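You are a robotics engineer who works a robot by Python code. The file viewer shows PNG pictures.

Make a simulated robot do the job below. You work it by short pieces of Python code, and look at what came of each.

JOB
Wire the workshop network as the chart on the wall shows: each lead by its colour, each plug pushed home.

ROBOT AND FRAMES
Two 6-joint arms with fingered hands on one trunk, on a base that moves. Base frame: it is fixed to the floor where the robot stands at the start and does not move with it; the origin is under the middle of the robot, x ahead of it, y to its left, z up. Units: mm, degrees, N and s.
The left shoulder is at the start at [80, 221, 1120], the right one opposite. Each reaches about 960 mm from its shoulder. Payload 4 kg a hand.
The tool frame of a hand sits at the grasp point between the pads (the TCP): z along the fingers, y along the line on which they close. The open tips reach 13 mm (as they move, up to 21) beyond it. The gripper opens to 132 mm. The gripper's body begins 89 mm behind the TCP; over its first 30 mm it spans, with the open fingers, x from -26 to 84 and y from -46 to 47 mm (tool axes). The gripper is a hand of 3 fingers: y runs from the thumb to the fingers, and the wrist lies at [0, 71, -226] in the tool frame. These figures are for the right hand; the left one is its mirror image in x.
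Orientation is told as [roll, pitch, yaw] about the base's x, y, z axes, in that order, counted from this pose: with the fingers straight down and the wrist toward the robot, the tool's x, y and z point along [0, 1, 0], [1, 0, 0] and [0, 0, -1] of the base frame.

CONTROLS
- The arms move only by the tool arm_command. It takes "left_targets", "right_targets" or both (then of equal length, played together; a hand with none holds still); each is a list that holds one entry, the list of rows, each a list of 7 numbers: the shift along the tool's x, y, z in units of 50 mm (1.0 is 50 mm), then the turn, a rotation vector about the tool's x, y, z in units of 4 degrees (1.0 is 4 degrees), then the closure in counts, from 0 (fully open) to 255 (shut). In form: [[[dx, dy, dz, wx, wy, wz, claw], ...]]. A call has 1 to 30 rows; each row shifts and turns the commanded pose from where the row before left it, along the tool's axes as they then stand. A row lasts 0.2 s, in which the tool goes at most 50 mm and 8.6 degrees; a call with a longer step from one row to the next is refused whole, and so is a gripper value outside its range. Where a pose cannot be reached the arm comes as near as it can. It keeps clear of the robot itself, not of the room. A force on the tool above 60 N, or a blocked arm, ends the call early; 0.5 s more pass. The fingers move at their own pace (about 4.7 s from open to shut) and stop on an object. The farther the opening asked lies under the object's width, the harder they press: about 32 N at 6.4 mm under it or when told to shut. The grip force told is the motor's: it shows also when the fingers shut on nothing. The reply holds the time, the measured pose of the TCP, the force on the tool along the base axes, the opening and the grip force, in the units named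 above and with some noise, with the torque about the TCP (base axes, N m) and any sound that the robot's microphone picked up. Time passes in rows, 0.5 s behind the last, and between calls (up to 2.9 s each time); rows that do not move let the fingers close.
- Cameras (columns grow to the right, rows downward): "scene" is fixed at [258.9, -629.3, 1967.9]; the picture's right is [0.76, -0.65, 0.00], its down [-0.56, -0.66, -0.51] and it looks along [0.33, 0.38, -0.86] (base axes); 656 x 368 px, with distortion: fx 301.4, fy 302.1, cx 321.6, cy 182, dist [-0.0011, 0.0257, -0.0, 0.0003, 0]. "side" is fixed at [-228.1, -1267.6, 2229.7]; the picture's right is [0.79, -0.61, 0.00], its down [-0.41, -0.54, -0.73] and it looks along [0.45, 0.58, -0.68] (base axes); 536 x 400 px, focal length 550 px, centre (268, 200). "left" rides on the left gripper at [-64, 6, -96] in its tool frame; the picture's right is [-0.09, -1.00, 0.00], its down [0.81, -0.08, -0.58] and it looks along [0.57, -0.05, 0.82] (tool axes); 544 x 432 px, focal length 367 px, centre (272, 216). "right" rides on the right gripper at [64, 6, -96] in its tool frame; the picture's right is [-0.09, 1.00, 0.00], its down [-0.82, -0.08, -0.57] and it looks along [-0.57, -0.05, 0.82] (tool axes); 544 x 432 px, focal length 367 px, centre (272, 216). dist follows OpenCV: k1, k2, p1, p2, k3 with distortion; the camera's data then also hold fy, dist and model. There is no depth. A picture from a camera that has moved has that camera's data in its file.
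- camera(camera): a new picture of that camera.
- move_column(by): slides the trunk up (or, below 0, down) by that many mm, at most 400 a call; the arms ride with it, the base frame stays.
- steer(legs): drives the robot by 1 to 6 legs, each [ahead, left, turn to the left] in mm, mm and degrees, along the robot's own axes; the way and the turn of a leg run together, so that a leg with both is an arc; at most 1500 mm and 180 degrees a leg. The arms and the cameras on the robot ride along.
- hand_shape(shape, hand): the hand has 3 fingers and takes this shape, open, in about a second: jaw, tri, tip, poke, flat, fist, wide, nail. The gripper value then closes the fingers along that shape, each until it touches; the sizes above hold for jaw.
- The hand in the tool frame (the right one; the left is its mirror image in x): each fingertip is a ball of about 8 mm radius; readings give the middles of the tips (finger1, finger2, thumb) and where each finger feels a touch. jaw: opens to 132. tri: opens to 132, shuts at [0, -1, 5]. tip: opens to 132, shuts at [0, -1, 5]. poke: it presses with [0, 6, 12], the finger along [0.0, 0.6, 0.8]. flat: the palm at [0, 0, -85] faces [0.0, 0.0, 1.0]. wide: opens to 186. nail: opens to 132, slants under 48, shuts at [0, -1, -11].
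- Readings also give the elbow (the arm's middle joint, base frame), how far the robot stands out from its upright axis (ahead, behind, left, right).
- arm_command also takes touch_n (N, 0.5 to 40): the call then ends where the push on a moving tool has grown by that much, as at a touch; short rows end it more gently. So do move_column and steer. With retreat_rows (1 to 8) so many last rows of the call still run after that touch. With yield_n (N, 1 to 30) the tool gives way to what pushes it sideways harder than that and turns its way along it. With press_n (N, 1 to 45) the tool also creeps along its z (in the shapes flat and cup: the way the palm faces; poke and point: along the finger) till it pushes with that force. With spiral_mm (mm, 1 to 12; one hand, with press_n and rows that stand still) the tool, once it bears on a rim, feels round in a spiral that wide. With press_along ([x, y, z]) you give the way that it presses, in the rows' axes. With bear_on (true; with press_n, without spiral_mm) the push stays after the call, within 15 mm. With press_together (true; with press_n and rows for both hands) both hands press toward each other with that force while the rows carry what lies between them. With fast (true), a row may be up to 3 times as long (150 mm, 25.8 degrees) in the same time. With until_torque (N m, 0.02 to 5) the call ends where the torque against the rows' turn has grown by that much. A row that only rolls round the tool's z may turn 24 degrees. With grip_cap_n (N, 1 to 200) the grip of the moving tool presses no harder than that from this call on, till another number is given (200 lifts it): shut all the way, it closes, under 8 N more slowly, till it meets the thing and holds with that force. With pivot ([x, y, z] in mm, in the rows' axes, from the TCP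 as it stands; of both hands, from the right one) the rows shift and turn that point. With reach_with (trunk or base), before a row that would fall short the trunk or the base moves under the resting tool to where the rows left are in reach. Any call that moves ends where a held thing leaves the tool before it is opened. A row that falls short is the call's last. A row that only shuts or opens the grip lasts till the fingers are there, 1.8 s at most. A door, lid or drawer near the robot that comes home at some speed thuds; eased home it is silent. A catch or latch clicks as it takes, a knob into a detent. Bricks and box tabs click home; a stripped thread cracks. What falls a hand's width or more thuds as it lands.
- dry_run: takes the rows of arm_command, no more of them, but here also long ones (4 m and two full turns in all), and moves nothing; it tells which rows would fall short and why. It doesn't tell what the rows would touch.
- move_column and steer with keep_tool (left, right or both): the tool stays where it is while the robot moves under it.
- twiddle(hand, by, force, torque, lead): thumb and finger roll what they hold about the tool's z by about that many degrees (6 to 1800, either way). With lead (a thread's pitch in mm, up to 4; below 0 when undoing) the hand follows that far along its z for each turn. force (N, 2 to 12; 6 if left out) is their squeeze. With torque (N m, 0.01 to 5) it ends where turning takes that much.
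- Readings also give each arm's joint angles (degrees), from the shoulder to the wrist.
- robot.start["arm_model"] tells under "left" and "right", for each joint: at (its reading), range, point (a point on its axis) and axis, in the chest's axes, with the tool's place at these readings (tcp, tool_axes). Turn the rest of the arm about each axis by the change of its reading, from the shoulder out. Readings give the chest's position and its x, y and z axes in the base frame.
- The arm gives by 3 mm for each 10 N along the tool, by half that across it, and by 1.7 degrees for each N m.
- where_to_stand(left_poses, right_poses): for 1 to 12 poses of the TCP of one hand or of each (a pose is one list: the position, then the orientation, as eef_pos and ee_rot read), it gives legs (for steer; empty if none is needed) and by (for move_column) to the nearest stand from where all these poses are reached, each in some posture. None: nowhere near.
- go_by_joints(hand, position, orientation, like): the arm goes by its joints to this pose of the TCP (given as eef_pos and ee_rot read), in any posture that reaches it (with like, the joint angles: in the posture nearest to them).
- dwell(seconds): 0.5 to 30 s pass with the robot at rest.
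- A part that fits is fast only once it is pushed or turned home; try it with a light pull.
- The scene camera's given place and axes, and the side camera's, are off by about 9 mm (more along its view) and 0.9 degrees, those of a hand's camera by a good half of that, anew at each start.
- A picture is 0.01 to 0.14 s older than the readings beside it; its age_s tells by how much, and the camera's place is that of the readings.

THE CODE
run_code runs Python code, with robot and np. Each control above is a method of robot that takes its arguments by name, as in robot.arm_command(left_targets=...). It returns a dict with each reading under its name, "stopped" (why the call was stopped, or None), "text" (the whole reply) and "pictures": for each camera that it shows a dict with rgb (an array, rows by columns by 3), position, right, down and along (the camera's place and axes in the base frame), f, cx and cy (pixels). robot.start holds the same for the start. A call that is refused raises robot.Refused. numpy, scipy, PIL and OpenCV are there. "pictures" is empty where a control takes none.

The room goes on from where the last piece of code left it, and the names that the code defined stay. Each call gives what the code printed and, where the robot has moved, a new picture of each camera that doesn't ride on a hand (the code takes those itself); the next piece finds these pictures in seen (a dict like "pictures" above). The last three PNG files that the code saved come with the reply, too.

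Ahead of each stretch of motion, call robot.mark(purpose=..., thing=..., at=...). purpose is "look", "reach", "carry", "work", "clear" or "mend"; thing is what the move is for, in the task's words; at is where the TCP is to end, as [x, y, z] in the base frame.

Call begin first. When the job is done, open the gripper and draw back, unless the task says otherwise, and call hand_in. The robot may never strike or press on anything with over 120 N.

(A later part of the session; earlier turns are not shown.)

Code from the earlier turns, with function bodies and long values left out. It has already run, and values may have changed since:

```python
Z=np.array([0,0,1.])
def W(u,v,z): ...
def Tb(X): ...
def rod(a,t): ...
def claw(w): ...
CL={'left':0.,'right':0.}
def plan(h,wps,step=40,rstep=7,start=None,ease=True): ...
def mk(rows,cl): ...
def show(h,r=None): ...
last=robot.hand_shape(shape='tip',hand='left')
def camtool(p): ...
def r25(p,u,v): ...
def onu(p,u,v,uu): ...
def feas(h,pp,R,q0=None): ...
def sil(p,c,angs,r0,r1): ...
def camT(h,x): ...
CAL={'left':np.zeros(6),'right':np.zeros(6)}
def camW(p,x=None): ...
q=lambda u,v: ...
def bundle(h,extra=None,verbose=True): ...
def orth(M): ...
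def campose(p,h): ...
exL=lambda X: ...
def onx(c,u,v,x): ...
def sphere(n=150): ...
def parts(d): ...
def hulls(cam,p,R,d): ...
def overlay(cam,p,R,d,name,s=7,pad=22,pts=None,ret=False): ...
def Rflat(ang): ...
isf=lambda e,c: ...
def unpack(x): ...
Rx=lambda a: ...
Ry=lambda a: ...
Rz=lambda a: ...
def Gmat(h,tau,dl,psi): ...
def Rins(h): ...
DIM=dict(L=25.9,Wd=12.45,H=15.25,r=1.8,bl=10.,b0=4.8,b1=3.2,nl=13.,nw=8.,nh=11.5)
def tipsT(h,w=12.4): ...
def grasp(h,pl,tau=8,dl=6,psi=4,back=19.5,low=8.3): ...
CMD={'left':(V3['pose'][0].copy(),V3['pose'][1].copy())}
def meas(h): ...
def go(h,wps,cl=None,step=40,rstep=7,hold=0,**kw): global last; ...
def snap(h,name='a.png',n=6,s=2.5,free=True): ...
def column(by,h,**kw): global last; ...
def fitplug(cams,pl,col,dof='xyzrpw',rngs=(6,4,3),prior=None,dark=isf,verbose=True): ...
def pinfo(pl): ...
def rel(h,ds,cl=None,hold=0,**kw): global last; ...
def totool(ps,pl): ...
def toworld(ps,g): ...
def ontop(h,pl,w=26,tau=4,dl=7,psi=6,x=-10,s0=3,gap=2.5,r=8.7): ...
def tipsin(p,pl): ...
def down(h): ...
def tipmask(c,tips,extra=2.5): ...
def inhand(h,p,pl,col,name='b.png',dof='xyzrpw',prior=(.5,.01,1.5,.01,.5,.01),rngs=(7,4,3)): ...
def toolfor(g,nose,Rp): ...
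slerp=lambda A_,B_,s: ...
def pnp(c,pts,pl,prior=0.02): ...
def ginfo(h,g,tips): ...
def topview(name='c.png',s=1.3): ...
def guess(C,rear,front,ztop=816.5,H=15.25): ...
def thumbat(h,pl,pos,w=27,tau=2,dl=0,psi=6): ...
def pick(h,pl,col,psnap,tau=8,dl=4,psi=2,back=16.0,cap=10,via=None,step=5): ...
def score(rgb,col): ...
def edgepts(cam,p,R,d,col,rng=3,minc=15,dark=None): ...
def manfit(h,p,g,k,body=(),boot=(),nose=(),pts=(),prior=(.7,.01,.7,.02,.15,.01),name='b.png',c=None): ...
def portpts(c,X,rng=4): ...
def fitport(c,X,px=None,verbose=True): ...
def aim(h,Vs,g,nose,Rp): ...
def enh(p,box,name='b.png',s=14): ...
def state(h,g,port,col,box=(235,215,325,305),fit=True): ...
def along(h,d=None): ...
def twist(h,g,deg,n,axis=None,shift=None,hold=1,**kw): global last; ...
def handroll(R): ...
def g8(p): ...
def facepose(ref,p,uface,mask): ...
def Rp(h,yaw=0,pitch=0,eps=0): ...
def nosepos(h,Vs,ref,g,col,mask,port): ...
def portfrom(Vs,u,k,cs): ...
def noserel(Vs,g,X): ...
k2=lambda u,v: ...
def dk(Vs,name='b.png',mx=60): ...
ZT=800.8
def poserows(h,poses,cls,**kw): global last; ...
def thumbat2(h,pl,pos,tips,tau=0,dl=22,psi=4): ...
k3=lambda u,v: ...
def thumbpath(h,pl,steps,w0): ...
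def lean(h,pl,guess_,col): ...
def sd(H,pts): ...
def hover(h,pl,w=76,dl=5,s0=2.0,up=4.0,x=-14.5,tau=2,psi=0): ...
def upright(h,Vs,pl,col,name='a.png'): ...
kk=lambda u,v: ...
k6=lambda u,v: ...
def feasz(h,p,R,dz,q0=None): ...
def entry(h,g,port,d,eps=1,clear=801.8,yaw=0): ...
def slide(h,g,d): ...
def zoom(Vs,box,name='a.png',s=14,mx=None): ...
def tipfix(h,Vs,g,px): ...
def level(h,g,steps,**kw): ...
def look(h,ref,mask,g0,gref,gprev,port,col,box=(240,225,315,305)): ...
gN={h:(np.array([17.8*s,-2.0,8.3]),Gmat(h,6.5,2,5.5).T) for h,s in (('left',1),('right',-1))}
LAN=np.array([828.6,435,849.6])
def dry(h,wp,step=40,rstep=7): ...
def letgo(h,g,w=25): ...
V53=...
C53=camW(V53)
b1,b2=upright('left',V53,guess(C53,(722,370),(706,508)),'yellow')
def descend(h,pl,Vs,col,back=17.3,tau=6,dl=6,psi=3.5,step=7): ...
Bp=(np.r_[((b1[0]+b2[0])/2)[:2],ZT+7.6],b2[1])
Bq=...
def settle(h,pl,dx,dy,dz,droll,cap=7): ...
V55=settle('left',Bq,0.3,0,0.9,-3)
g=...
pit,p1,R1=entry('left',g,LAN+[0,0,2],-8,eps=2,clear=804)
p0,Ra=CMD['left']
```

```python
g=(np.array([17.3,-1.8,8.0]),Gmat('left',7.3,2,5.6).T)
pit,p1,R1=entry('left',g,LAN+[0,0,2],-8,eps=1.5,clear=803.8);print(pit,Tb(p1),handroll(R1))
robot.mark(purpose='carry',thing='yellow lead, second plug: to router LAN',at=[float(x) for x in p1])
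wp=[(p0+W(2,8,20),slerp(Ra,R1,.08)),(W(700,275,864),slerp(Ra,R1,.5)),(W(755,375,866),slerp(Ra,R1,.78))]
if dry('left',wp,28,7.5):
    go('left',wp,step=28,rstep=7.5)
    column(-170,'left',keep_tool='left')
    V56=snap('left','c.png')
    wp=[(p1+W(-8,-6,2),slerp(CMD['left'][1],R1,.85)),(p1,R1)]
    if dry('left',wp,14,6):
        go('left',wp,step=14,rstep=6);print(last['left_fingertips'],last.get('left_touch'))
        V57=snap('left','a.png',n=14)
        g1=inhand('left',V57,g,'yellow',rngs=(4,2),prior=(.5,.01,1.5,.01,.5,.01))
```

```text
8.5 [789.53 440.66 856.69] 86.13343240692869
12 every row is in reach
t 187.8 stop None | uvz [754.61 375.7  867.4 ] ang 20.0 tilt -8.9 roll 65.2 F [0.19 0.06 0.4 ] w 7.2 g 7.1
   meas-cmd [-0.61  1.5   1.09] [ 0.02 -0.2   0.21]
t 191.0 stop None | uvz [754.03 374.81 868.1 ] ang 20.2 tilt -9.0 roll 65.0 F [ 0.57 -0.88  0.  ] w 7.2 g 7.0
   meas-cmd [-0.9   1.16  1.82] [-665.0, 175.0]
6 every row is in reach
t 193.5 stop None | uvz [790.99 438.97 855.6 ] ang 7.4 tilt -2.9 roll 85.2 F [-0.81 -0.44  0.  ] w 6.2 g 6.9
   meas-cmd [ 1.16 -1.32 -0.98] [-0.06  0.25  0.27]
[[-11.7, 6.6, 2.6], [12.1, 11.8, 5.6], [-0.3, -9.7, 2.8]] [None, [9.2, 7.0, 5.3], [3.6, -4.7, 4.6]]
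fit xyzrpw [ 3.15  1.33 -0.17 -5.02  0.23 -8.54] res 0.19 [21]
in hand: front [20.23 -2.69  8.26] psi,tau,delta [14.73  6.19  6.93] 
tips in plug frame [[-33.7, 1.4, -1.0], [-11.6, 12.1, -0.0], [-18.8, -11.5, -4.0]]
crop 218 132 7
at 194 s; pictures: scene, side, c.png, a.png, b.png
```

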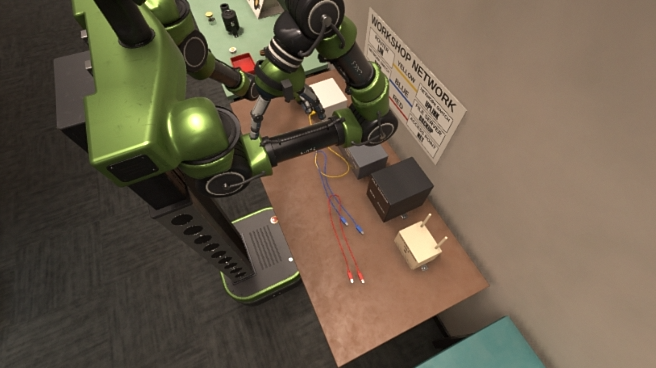

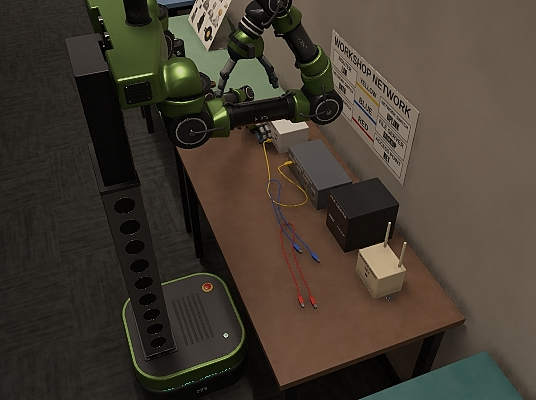

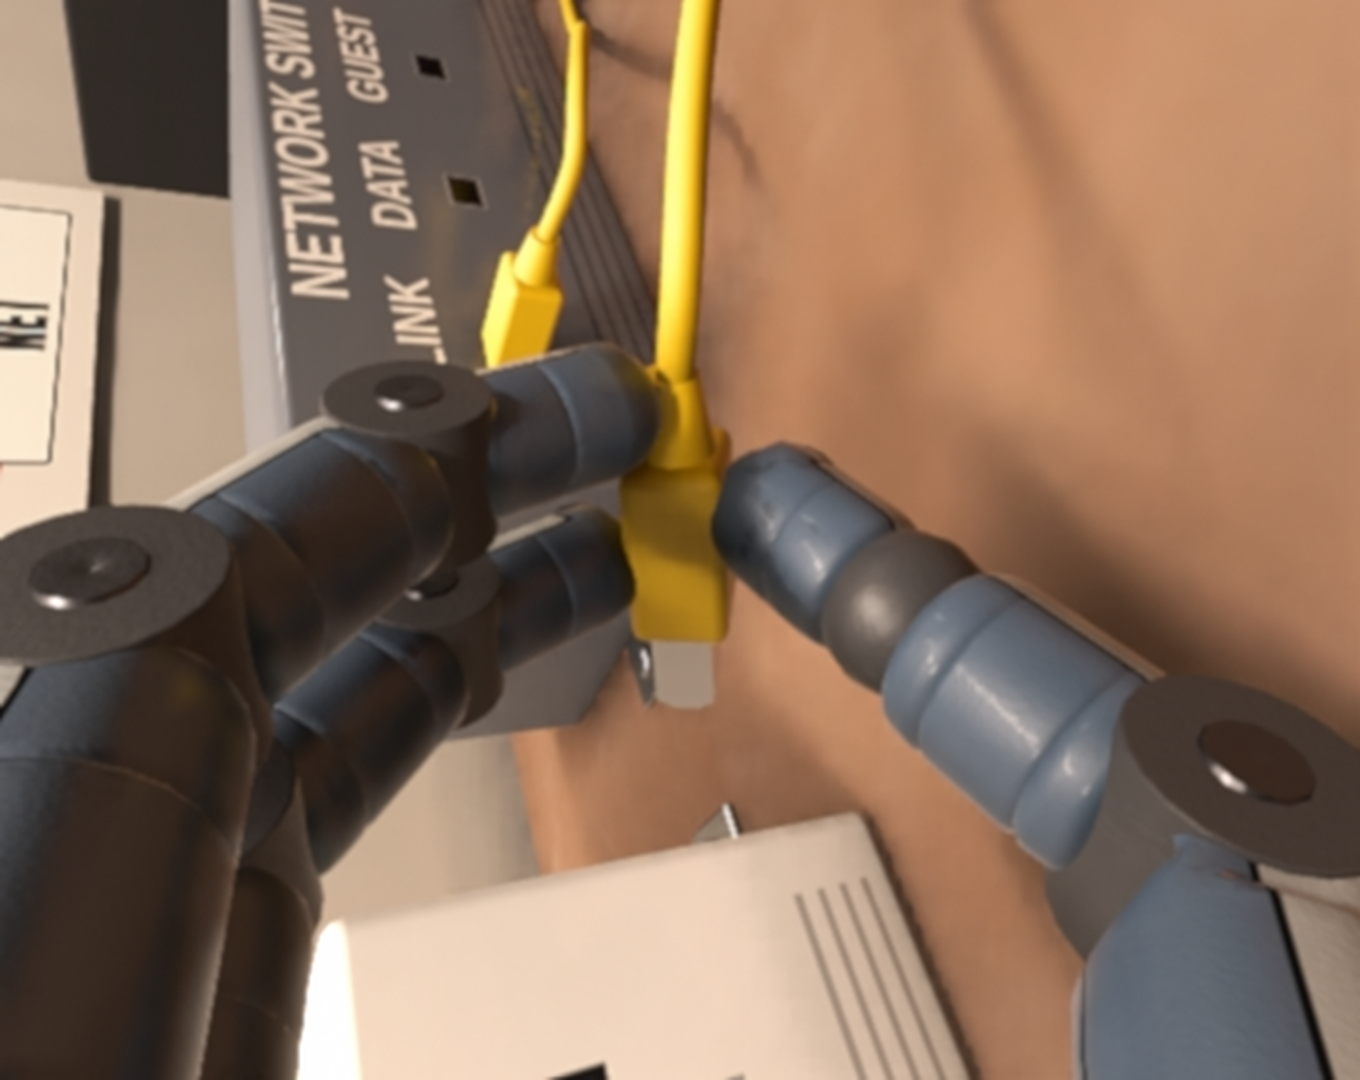

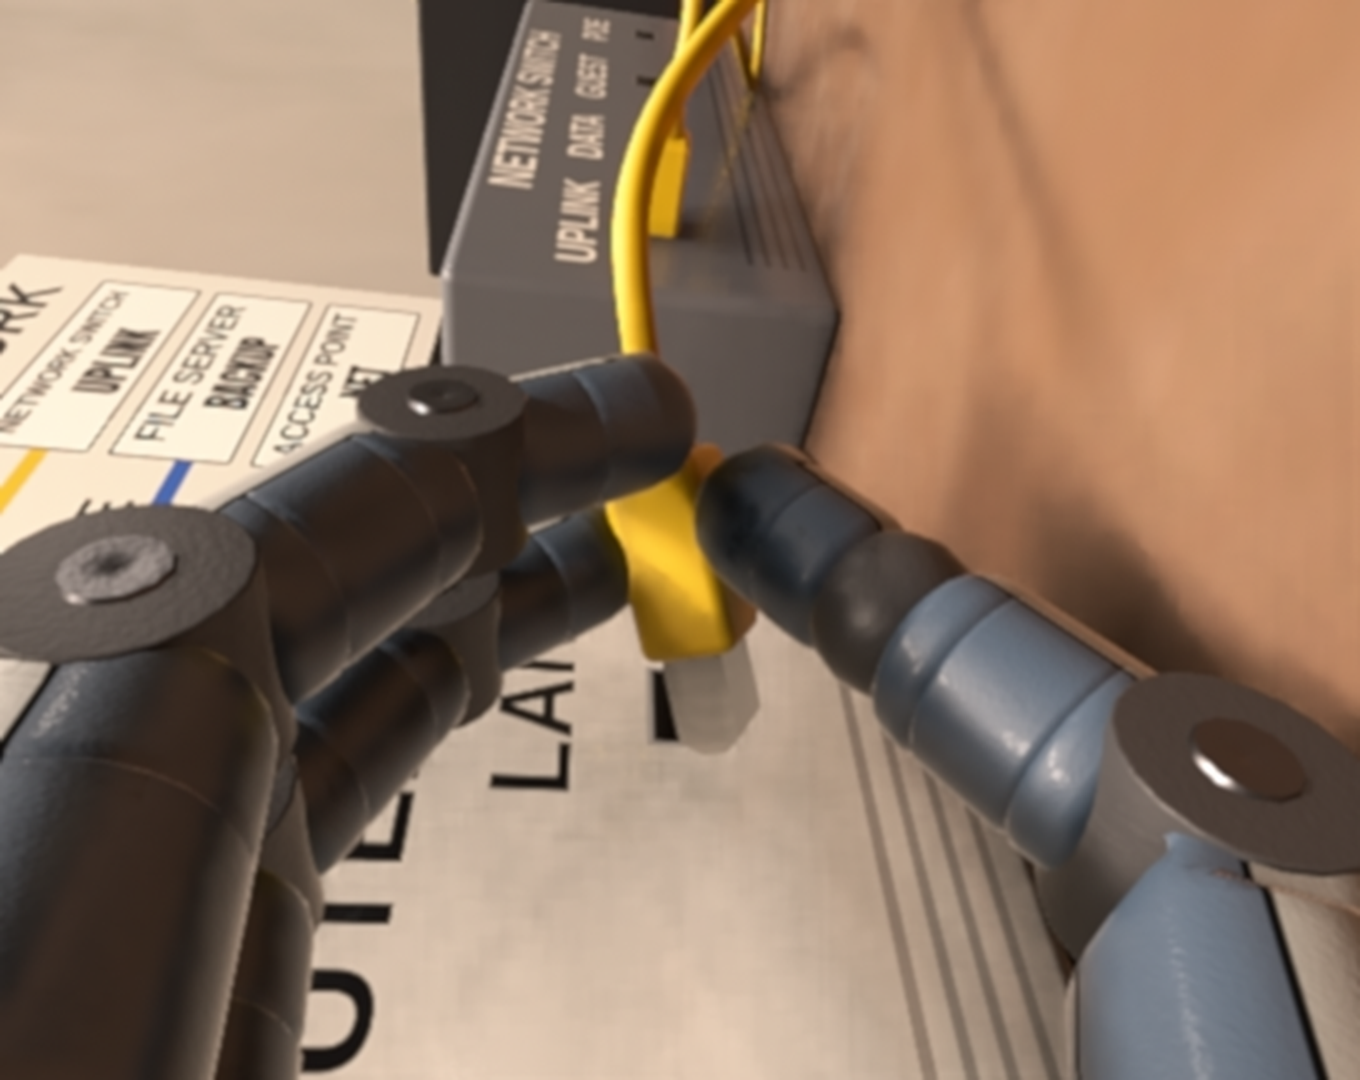

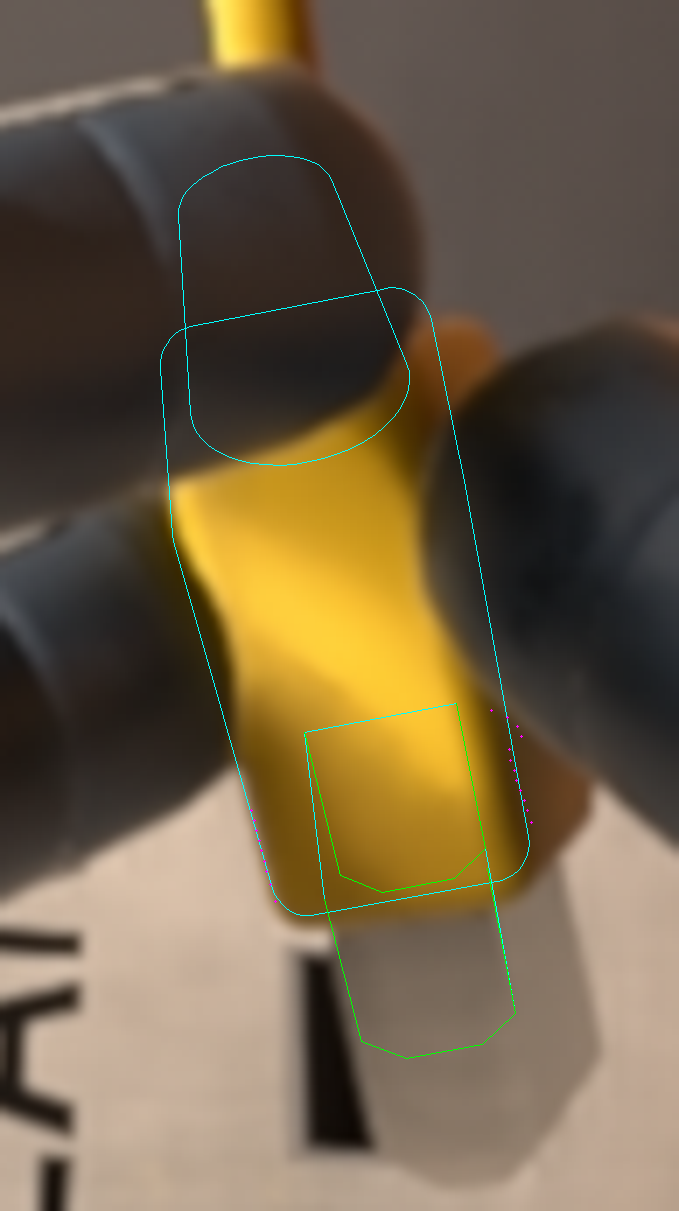

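```python
kk=lambda u,v:(218+u/7,132+v/7)
g=manfit('left',V57,(np.array([20,-3,7.]),Gmat('left',-8,-8,18).T),kk,body=[(172,495),(245,780),(275,900),(330,926),(480,908),(590,815),(560,858),(490,335),(450,317)],nose=[(333,940),(378,1148),(440,1190),(500,1185),(600,1055),(565,880)],pts=[((-.5,-5.7,-7.1),(500,895))],prior=(.3,.01,.3,.01,.01,.01),name='a.png')
topview('c.png')
for ang in (30,15,0,-15):
  for uv in ((760,470),(760,500)):
    pl=(W(*uv,808.4),Rflat(ang));R=pl[1]@g[1].T;p=pl[0]-R@g[0];gp,gR,_=grasp('left',pl,6,3,2,15,9)
    print(ang,uv,[(feasz('left',p,R,dz,[20,10,0,80,-30,-100,-60]),feasz('left',gp,gR,dz,[20,10,0,80,-30,-100,-60])) for dz in (0,50)])
print(((np.array(V57['tips'])-g[0])@g[1]))
```

```text
[ 2.21 -1.61 -0.4   9.82 16.61 -5.39] res [ 0.3 -0.4 -0.6  0.   0.2 -0.2  1.  -0.   0.4 -0.6  0.   0.3  0.3 -0.4 -0.5  1.   0.5]
in hand: front [20.17 -5.25  2.39] nose [31.06 -9.12 -3.57] psi,tau,delta [ 27.27 -19.62 -23.88] 
tips in plug frame [[-30.3, -3.3, -15.0], [-13.3, 12.1, -6.4], [-16.0, -12.6, -4.8]]
crop 218 127 7
30 (760, 470) [((array([  18.,   17.,    0.,   75.,  -22., -106., -112.]), np.float64(0.0)), (array([   5.,    4.,    0.,   91.,  -43., -105.,  -73.]), np.float64(0.0))), ((array([  18.,   18.,    0.,   65.,  -21.,  -97., -109.]), np.float64(0.0)), (array([  5.,   5.,   0.,  82., -42., -99., -67.]), np.float64(0.0)))]
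30 (760, 500) [((array([  22.,   19.,    0.,   73.,  -22., -104., -115.]), np.float64(0.0)), (array([   9.,    5.,    0.,   91.,  -43., -102.,  -76.]), np.float64(0.0))), ((array([  22.,   20.,    0.,   62.,  -22.,  -95., -111.]), np.float64(0.0)), (array([  9.,   5.,   0.,  81., -42., -96., -70.]), np.float64(0.0)))]
15 (760, 470) [((array([  16.,   17.,    0.,   76.,  -24., -101., -124.]), np.float64(0.0)), (array([  6.,   1.,   0.,  96., -44., -95., -85.]), np.float64(0.0))), ((array([  16.,   18.,    0.,   65.,  -23.,  -92., -121.]), np.float64(0.0)), (array([  6.,   1.,   0.,  87., -43., -89., -79.]), np.float64(0.0)))]
15 (760, 500) [((array([  20.,   18.,    0.,   73.,  -24.,  -99., -127.]), np.float64(0.0)), (array([ 10.,   1.,   0.,  95., -43., -92., -88.]), np.float64(0.0))), ((array([  20.,   20.,    0.,   63.,  -24.,  -90., -123.]), np.float64(0.0)), (array([ 10.,   2.,   0.,  86., -43., -86., -82.]), np.float64(0.0)))]
0 (760, 470) [((array([  14.,   16.,    0.,   77.,  -25.,  -96., -136.]), np.float64(0.0)), (array([  7.,  -3.,   0.,  99., -42., -84., -97.]), np.float64(0.0))), ((array([  14.,   17.,    0.,   66.,  -25.,  -87., -133.]), np.float64(0.0)), (array([  7.,  -2.,   0.,  90., -42., -78., -92.]), np.float64(0.0)))]
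0 (760, 500) [((array([  18.,   17.,    0.,   75.,  -25.,  -94., -139.]), np.float64(0.0)), (array([  12.,   -2.,    0.,   98.,  -41.,  -81., -101.]), np.float64(0.0))), ((array([  18.,   19.,    0.,   64.,  -25.,  -85., -135.]), np.float64(0.0)), (array([ 12.,  -1.,   0.,  89., -42., -75., -95.]), np.float64(0.0)))]
-15 (760, 470) [((array([  12.,   15.,    0.,   78.,  -25.,  -90., -149.]), np.float64(0.0)), (array([  10.,   -5.,    0.,  102.,  -37.,  -73., -111.]), np.float64(0.0))), ((array([  12.,   16.,    0.,   68.,  -25.,  -82., -145.]), np.float64(0.0)), (array([  10.,   -5.,    0.,   93.,  -39.,  -66., -106.]), np.float64(0.0)))]
-15 (760, 500) [((array([  16.,   16.,    0.,   77.,  -25.,  -88., -152.]), np.float64(0.0)), (array([  15.,   -4.,    0.,  101.,  -35.,  -70., -115.]), np.float64(0.0))), ((array([  16.,   17.,    0.,   66.,  -25.,  -80., -148.]), np.float64(0.0)), (array([  15.,   -4.,    0.,   92.,  -37.,  -63., -110.]), np.float64(0.0)))]
[[-30.31  -3.34 -15.04]
 [-13.31  12.14  -6.44]
 [-16.   -12.64  -4.82]]
at 194 s; pictures: a.png, c.png
```

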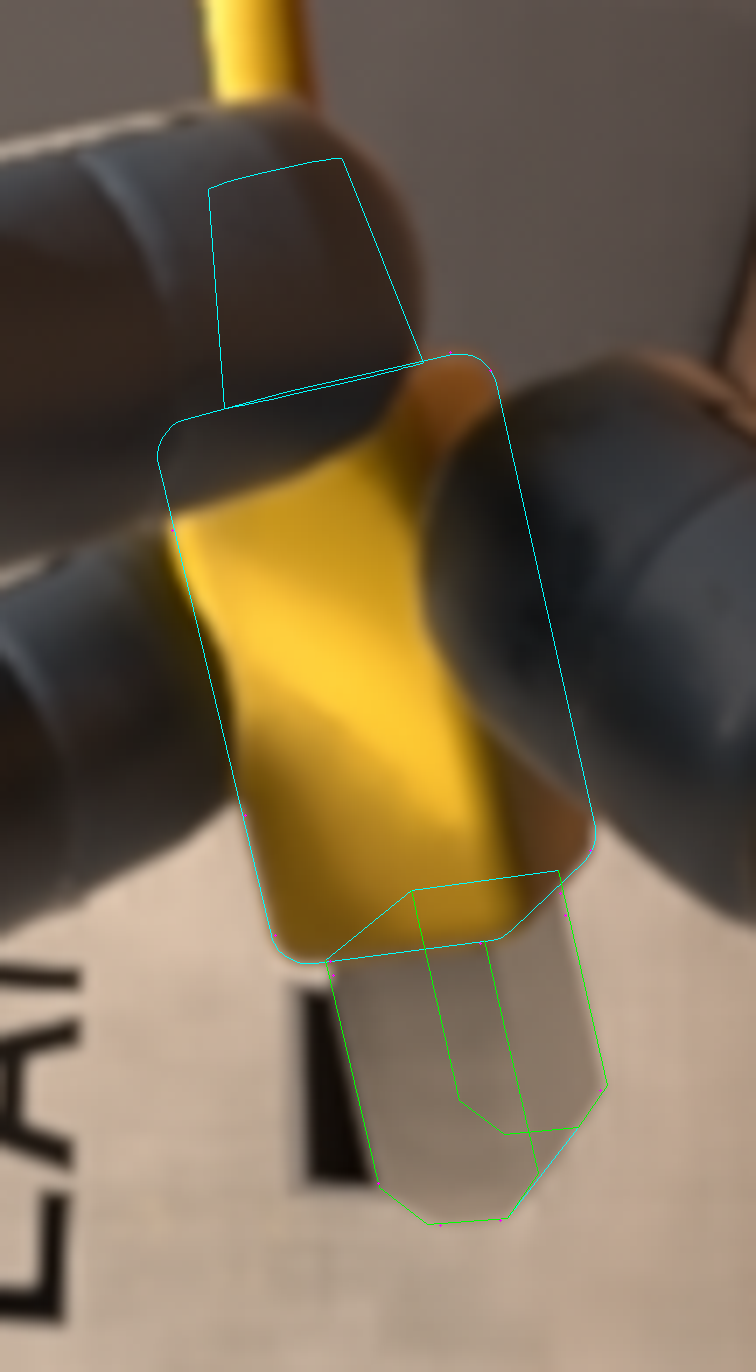

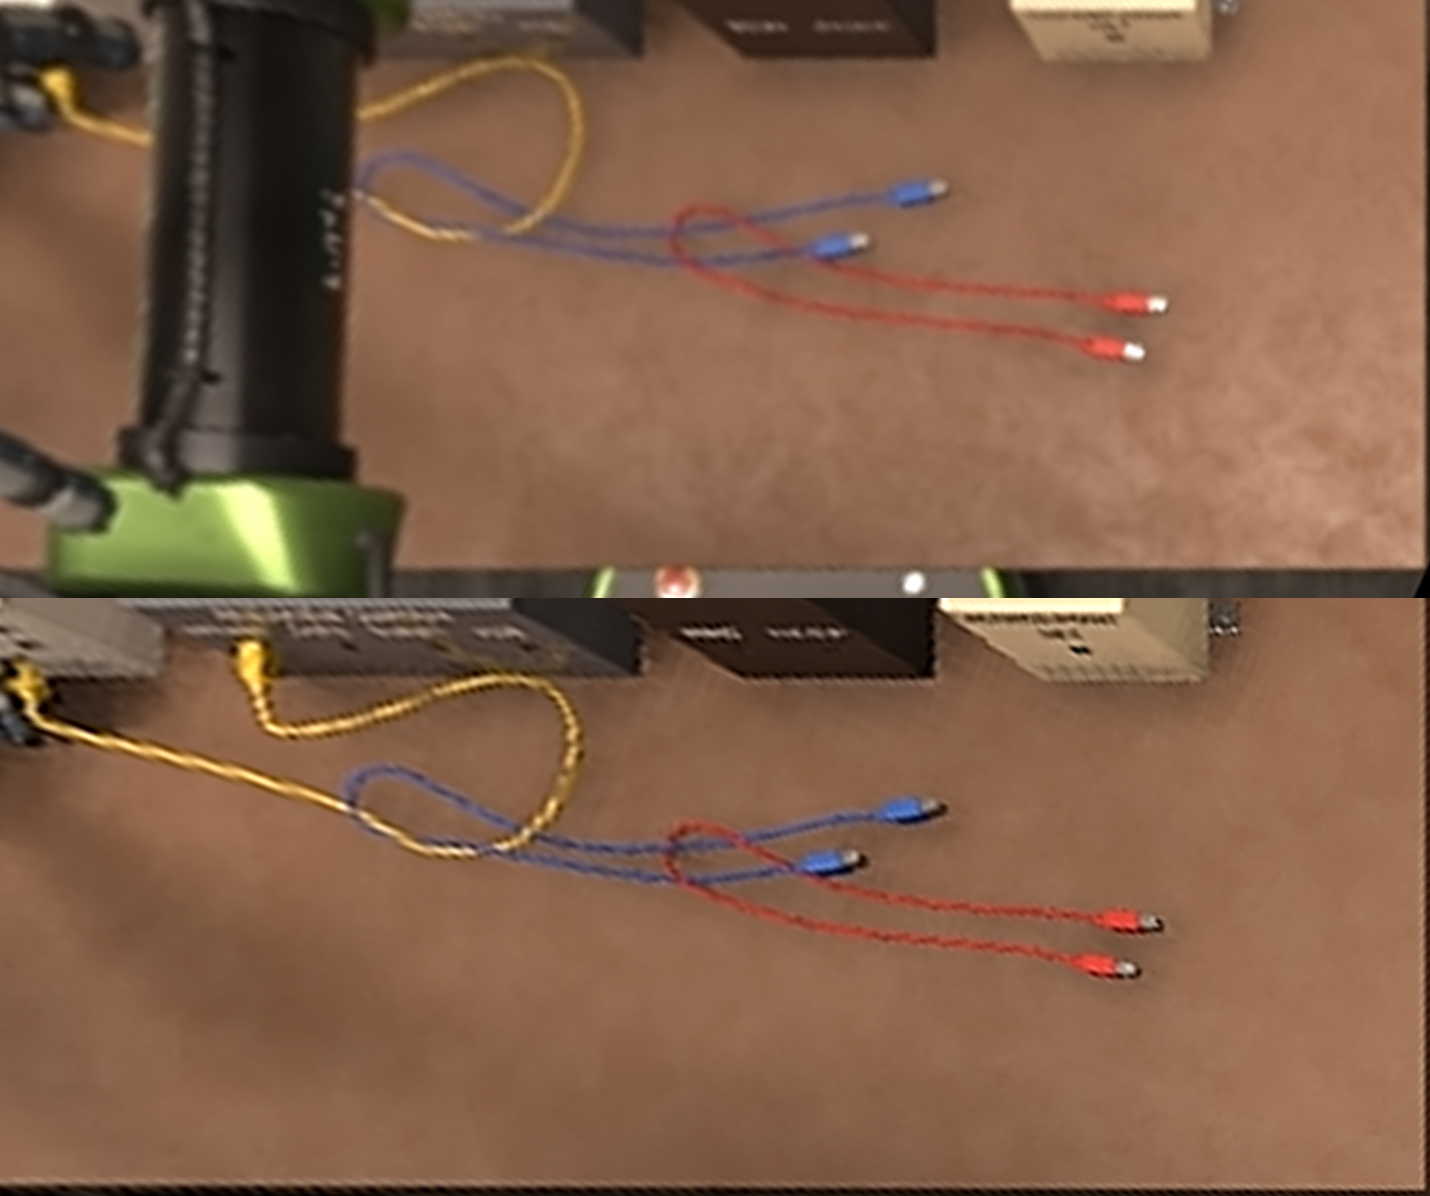

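```python
pl=(W(762,472,808.4),Rflat(22));Rs=pl[1]@Gmat('left',-12,-16,24);cT=g[0]-14*g[1][:,0];ps_=pl[0]-14*pl[1][:,0]-Rs@cT
print([((ps_+Rs@t-pl[0])@pl[1]).round(1) for t in np.array(V57['tips'])])
robot.mark(purpose='mend',thing='yellow lead, second plug: set down to grip anew',at=[float(x) for x in ps_])
p0,Ra=CMD['left']
wp=[(p0+W(-16,4,2),slerp(Ra,Rs,.2)),(ps_+W(4,0,24),slerp(Ra,Rs,.8)),(ps_+8*Z,Rs)]
if dry('left',wp,12,7.5):
    go('left',wp,step=12,rstep=7.5)
    rel('left',[-1.5*Z]*6,touch_n=2.5);print(last.get('left_touch'))
    rel('left',[0*Z,0*Z,1*Z,1.5*Z],cl=claw(26))
    V58=snap('left','b.png',free=False)
```

```text
[array([-32.8,  -2.2, -12.1]), array([-14.2,  12.5,  -5.7]), array([-17.1, -12.3,  -5.1])]
10 every row is in reach
t 196.0 stop None | uvz [742.24 466.53 828.4 ] ang -1.8 tilt -12.2 roll 15.8 F [ 0.16 -1.62 -0.9 ] w 5.3 g 7.0
   meas-cmd [ 0.22 -1.06  1.26] [-0.19  0.13  0.25]
t 198.8 stop None | uvz [741.82 466.52 819.4 ] ang -1.9 tilt -12.2 roll 15.8 F [ 0.26 -0.55  2.2 ] w 5.1 g 6.8
   meas-cmd [ 0.09 -0.88  1.97]
[[-6.6, 4.8, 11.7], [9.4, 6.6, 4.2], [2.7, -4.8, 4.5]]
t 201.1 stop None | uvz [742.81 468.15 821.9 ] ang -1.9 tilt -12.1 roll 15.5 F [-0.63 -1.43  4.3 ] w 24.6 g 0.1
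   meas-cmd [0.24 0.16 1.49]
at 201 s; pictures: scene, side, b.png
```

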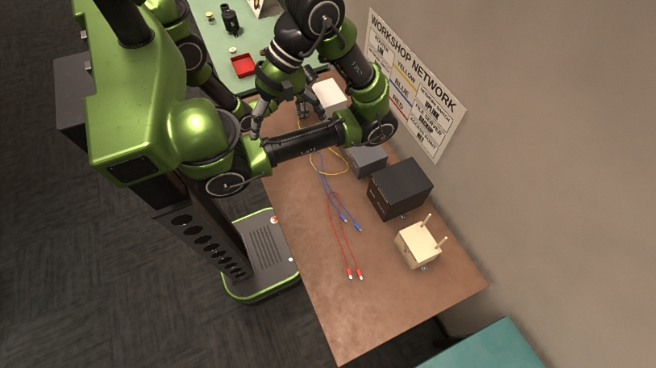

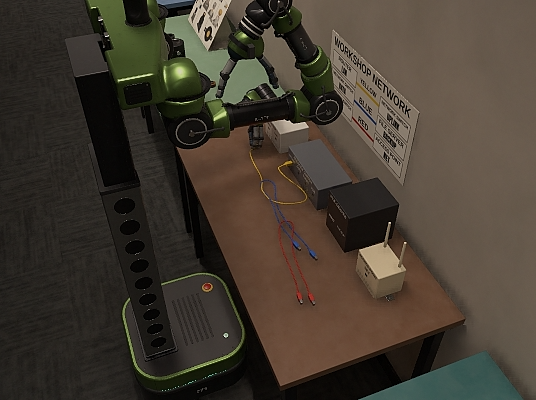

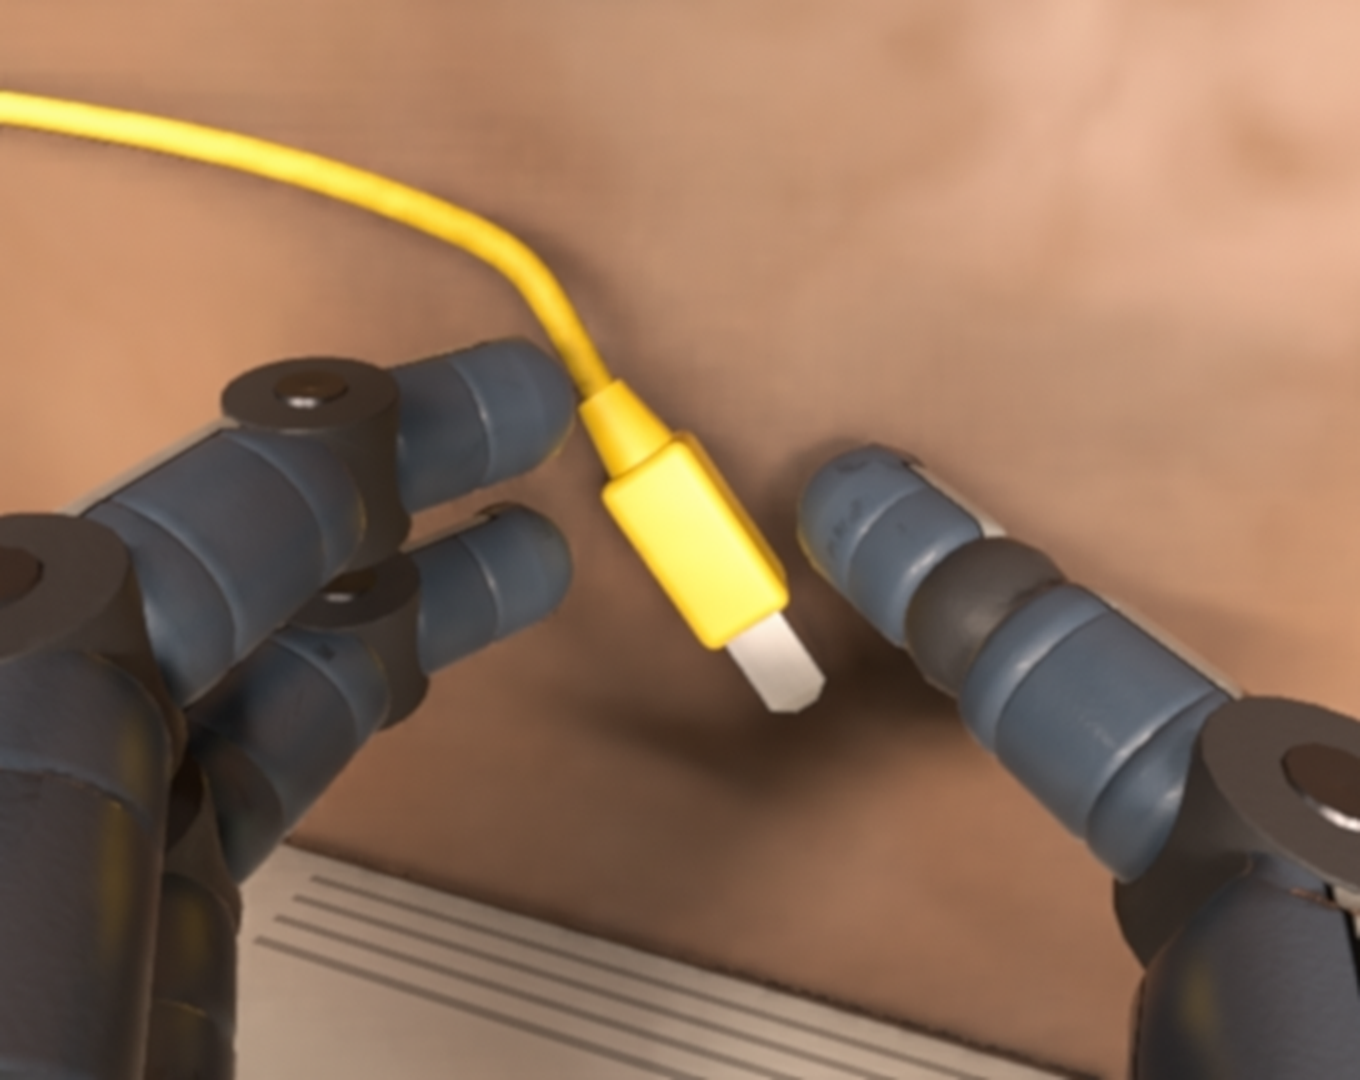

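```python
C58=camW(V58);pl=guess(C58,(647,468),(748,625))
pl,E=fitplug([C58],pl,'yellow','xyzrw',dark=tipmask(camT('left',CAL['left']),V58['tips']));pinfo(pl);print(tipsin(V58,pl));overlay(C58,*pl,DIM,'a.png',pts=E[0])
a_=Tb(pl[1][:,0]);Bp=(np.r_[pl[0][:2],ZT+7.6],Rflat(np.degrees(np.arctan2(a_[1],a_[0]))))
gp,gR,tt=grasp('left',Bp,5,2,3,16.3,9.0);p0,Ra=CMD['left']
for f in (0,.25,.5,.75,1): print(((p0+(gp+2.5*Z-p0)*f+np.array(V58['tips'])@slerp(Ra,gR,f).T-Bp[0])@Bp[1]).round(1).tolist())
```

```text
guess len 23.9 ang 40.2
fit xyzrw [  0.01   1.91  -1.09 -10.45  -2.18] res 0.10 [156]
plug front [758.11 477.68 809.92] ang 42.4 pitch -0.2 roll 10.4
[[-40.4   6.8 -14.2]
 [-23.3  21.9  -6.1]
 [ -5.6 -20.   -4.6]]
crop 209 129 7
[[-40.6, 4.0, -15.4], [-23.6, 20.4, -10.1], [-5.8, -20.5, -0.9]]
[[-39.1, 8.9, -12.3], [-19.1, 21.9, -8.3], [-7.9, -21.9, -2.4]]
[[-36.7, 13.4, -9.3], [-14.5, 22.6, -6.9], [-10.5, -22.7, -3.8]]
[[-33.5, 17.3, -6.4], [-9.8, 22.4, -6.1], [-13.5, -23.0, -4.9]]
[[-29.6, 20.4, -3.8], [-5.5, 21.5, -5.7], [-16.8, -22.7, -5.7]]
at 201 s; pictures: a.png
```

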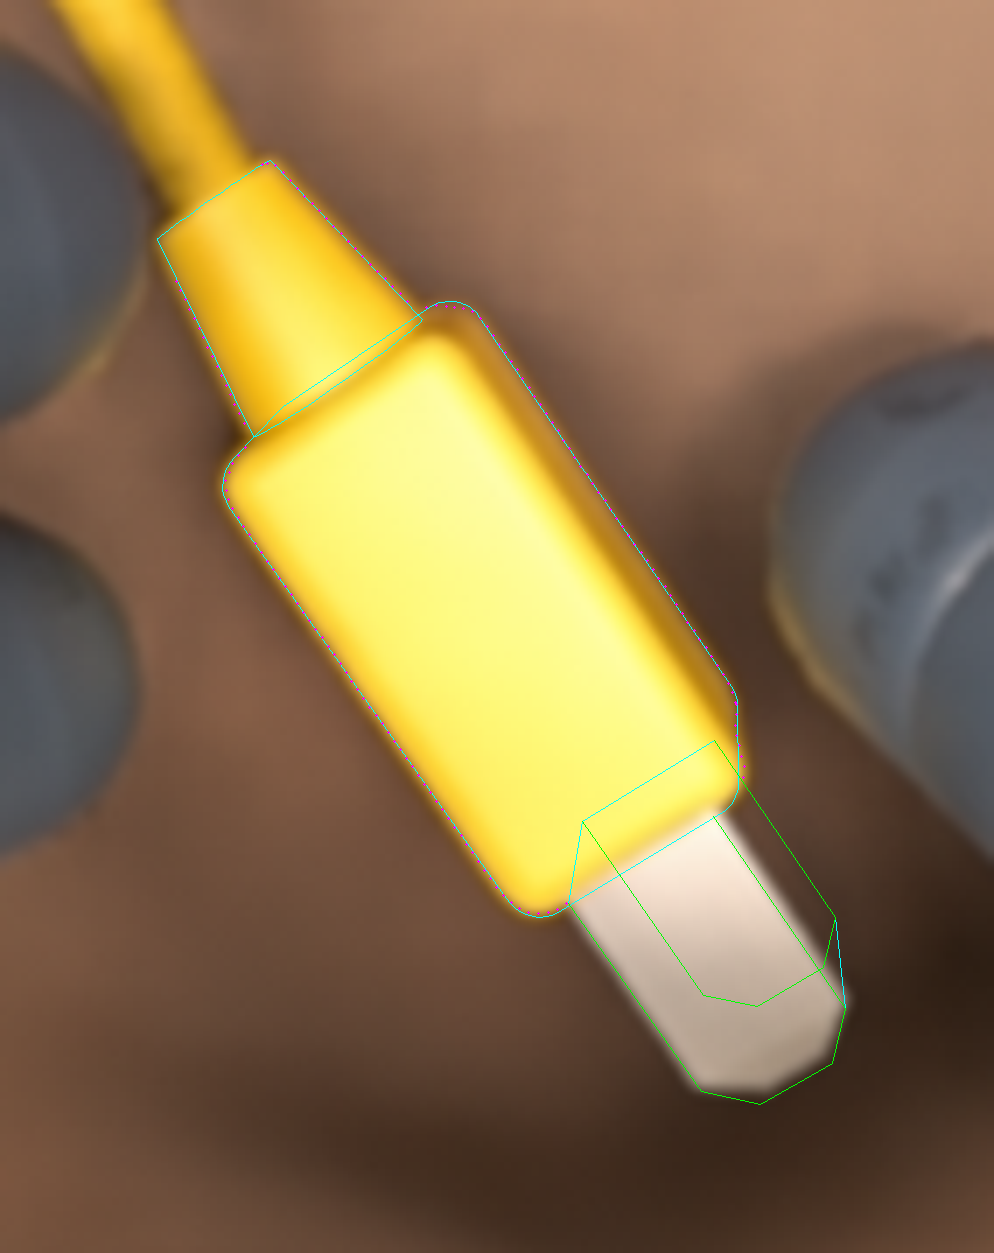

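```python
DIM['nl']=12.9;DIM['nh']=11.7
gp,gR,tt=grasp('left',Bp,5,0,4,16.3,9.0);print(feasz('left',gp+3*Z,gR,0))
gp=gp+W(-.2,.5,-1.2)
if dry('left',[(gp+2.5*Z,gR)],7,7):
    rows,PP,RR=plan('left',[(gp+2.5*Z,gR)],7,7,start=CMD['left'])
    poserows('left',list(zip(PP[1:],RR[1:])),claw(24))
    rel('left',[-0.8*Z]*6,touch_n=2.5);print(last.get('left_touch'))
    V59=snap('left',None,free=False);Bq,E=fitplug([camW(V59)],pl,'yellow','xyzrw',dark=tipmask(camT('left',CAL['left']),V59['tips']));pinfo(Bq);print(tipsin(V59,Bq))
    overlay(camW(V59),*Bq,DIM,'b.png',pts=E[0],pad=50,s=5)
```

```text
(array([   8.,    6.,    0.,   90.,  -39., -110.,  -67.]), np.float64(0.0))
7 every row is in reach
t 203.1 stop None | uvz [743.61 464.64 817.8 ] ang 38.4 tilt 5.2 roll 0.1 F [-0.41 -0.01 -0.1 ] w 25.4 g 0.1
   meas-cmd [-0.04 -0.63  0.68]
t 204.8 stop stopped in row 6 (left hand): the force on the tool changed by as much as was asked; the commanded pose now lies on the row's line, as far along as the tool got | uvz [745.11 464.86 815.8 ] ang 38.4 tilt 5.1 roll 0.2 F [-0.01 -0.32  1.7 ] w 24.6 g 0.1
   meas-cmd [ 1.17 -0.79  3.54]
[[-16.5, 19.4, 14.8], None, None]
fit xyzrw [-1.74  1.87 -0.88 -5.36  0.2 ] res 0.18 [145]
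plug front [757.99 475.24 811.14] ang 42.2 pitch -0.2 roll 15.8
[[-29.   17.3   6.5]
 [ -4.8  19.7   5.8]
 [-13.4 -20.2  -6.2]]
crop 194 86 5
at 205 s; pictures: scene, side, b.png
```

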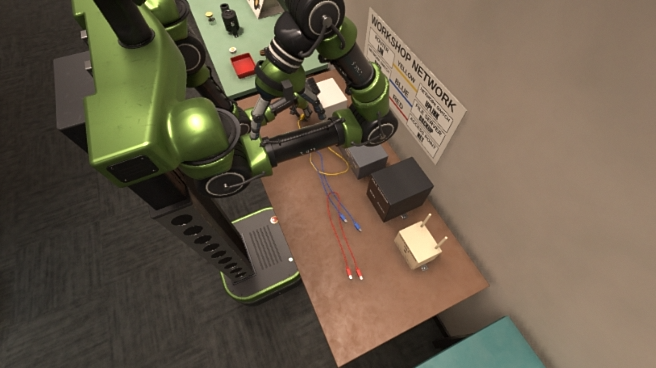

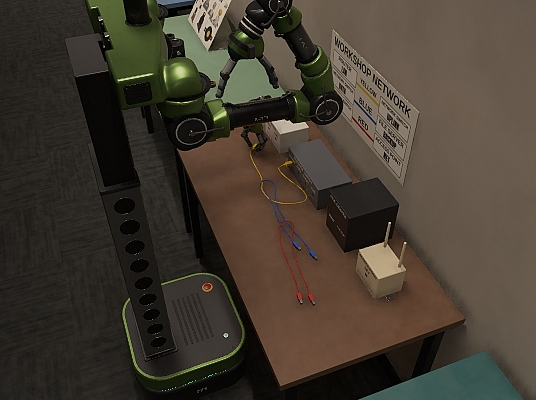

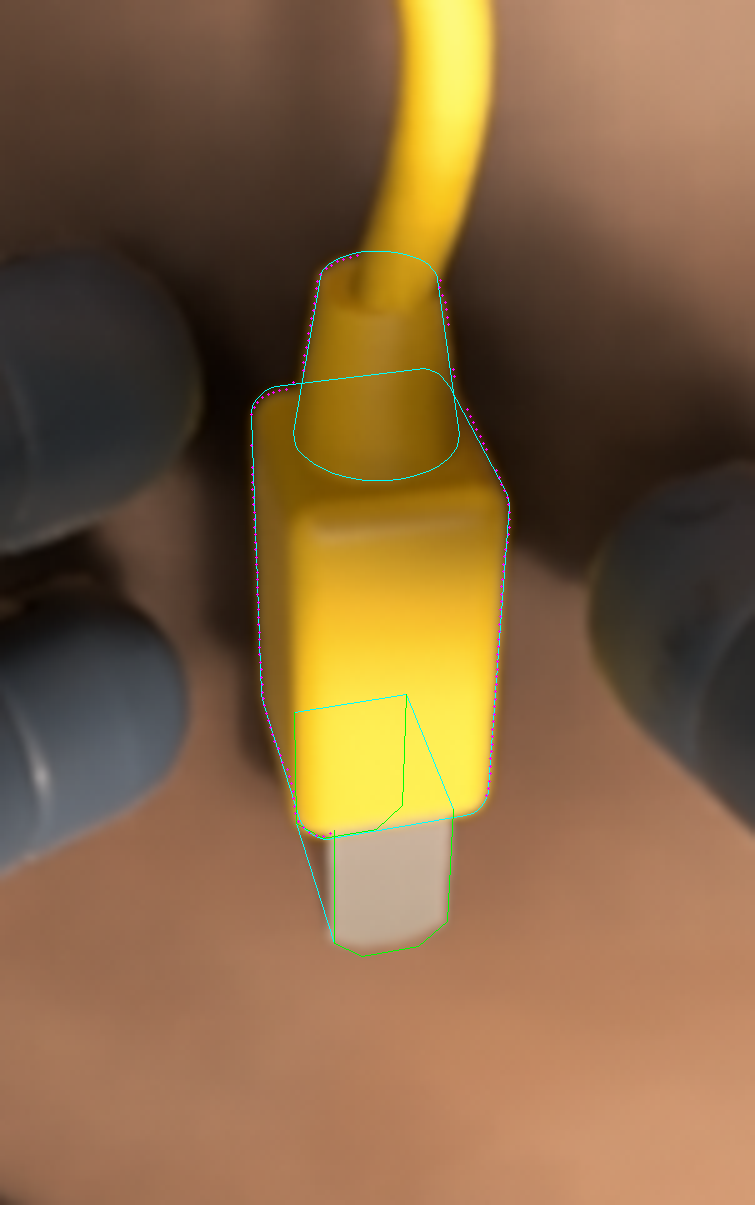

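```python
V60=settle('left',Bp,-1.6,0.2,0.4,0,cap=8)
g=inhand('left',V60,(np.array([17.6,-2,8.2]),Gmat('left',6.5,4,5.5).T),'yellow',name='c.png',rngs=(4,3,2),prior=(.3,.01,.8,.01,.5,.01))
if all(t is not None for t in last['left_touch']) and 16<g[0][0]<19.5:
    g=(g[0],Gmat('left',6.5,2,5.5).T)
    pit,p1,R1=entry('left',g,LAN+[0,0,2],-8,eps=1.5,clear=803.8);print(pit,Tb(p1),handroll(R1))
    robot.mark(purpose='carry',thing='yellow lead, second plug: to router LAN',at=[float(x) for x in p1])
    p0,Ra=CMD['left'];wp=[(p0+W(3,-2,16),slerp(Ra,R1,.15)),(p1+W(-14,4,0),slerp(Ra,R1,.72)),(p1,R1)]
    if dry('left',wp,14,7.5):
        go('left',wp,step=14,rstep=7.5);print(last['left_fingertips'],last.get('left_touch'))
        V61=snap('left','a.png',n=14)
        g1=inhand('left',V61,g,'yellow',rngs=(4,2),prior=(.5,.01,1.5,.01,.5,.01))
```

```text
t 206.7 stop None | uvz [743.83 462.83 814.6 ] ang 38.4 tilt 5.1 roll 0.2 F [ 0.11 -0.38  2.7 ] w 11.4 g 8.2
   meas-cmd [-0.73 -0.55 -0.99]
[[-11.2, 11.9, 5.2], [11.9, 12.9, 4.6], [-0.5, -12.6, 3.5]] [[-11.9, 8.7, 9.0], [10.8, 6.7, 4.4], [1.0, -6.1, 3.0]]
fit xyzrpw [-2.24  0.15 -2.83  3.09  0.03 -0.56] res 0.11 [51]
in hand: front [15.71 -1.97  5.12] psi,tau,delta [5.71 6.77 0.9 ] 
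tips in plug frame [[-27.9, 11.1, 3.5], [-5.3, 14.4, 0.2], [-15.2, -12.2, 0.1]]
crop 227 119 7
at 207 s; pictures: scene, side, c.png
```

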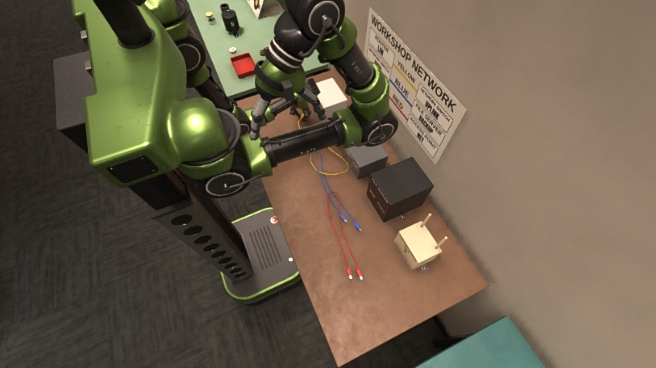

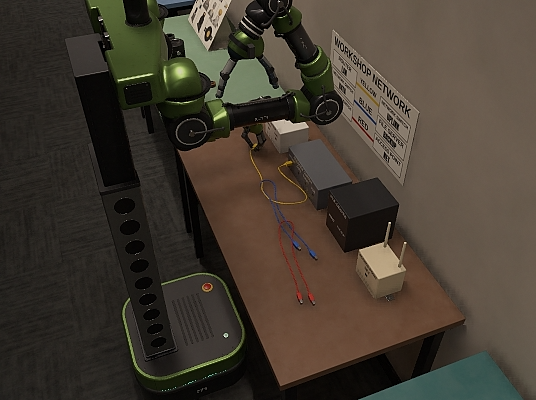

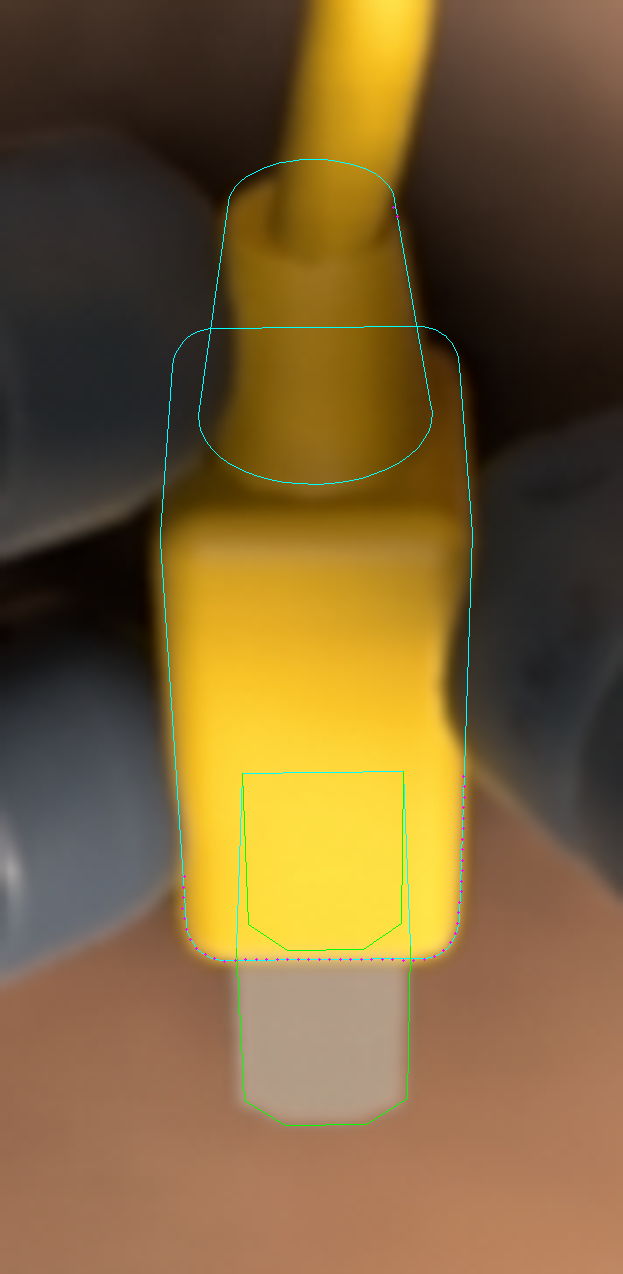

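```python
g=(np.array([17.5,-2.1,7.4]),Gmat('left',6.2,1,5.7).T)
pit,p1,R1=entry('left',g,LAN+[0,0,2],-8,eps=1.8,clear=803.8);print(pit,Tb(p1),handroll(R1))
robot.mark(purpose='carry',thing='yellow lead, second plug: to router LAN',at=[float(x) for x in p1])
p0,Ra=CMD['left'];wp=[(p0+W(3,-2,16),slerp(Ra,R1,.15)),(p1+W(-14,4,0),slerp(Ra,R1,.72)),(p1,R1)]
if dry('left',wp,14,7.5):
    go('left',wp,step=14,rstep=7.5);print(last['left_fingertips'],last.get('left_touch'))
    V61=snap('left','a.png',n=14)
    g1=inhand('left',V61,g,'yellow',rngs=(4,2),prior=(.5,.01,1.5,.01,.5,.01))
    kz=zoom(V61,(240,235,315,315),'c.png')
```

```text
9.25 [789.88 440.41 857.19] 86.83541720721836
13 every row is in reach
t 209.9 stop None | uvz [788.22 441.71 857.2 ] ang 6.4 tilt -3.4 roll 85.5 F [-0.21 -0.37 -0.4 ] w 11.3 g 8.5
   meas-cmd [-1.2   1.87 -0.85] [-0.18  0.06  0.32]
[[-11.2, 11.9, 5.2], [11.9, 12.9, 4.6], [-0.5, -12.6, 3.5]] [[-9.7, 6.0, 5.9], [11.6, 5.2, 5.7], [0.7, -7.2, 3.2]]
fit xyzrpw [ 0.01 -0.11 -0.26  0.35  1.93  0.05] res 0.10 [95]
in hand: front [17.57 -2.21  6.71] psi,tau,delta [5.6  4.31 0.46] 
tips in plug frame [[-30.0, 11.2, 0.8], [-7.3, 14.5, -1.6], [-17.2, -12.1, -1.9]]
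crop 228 121 7
at 210 s; pictures: scene, side, a.png, b.png, c.png
```

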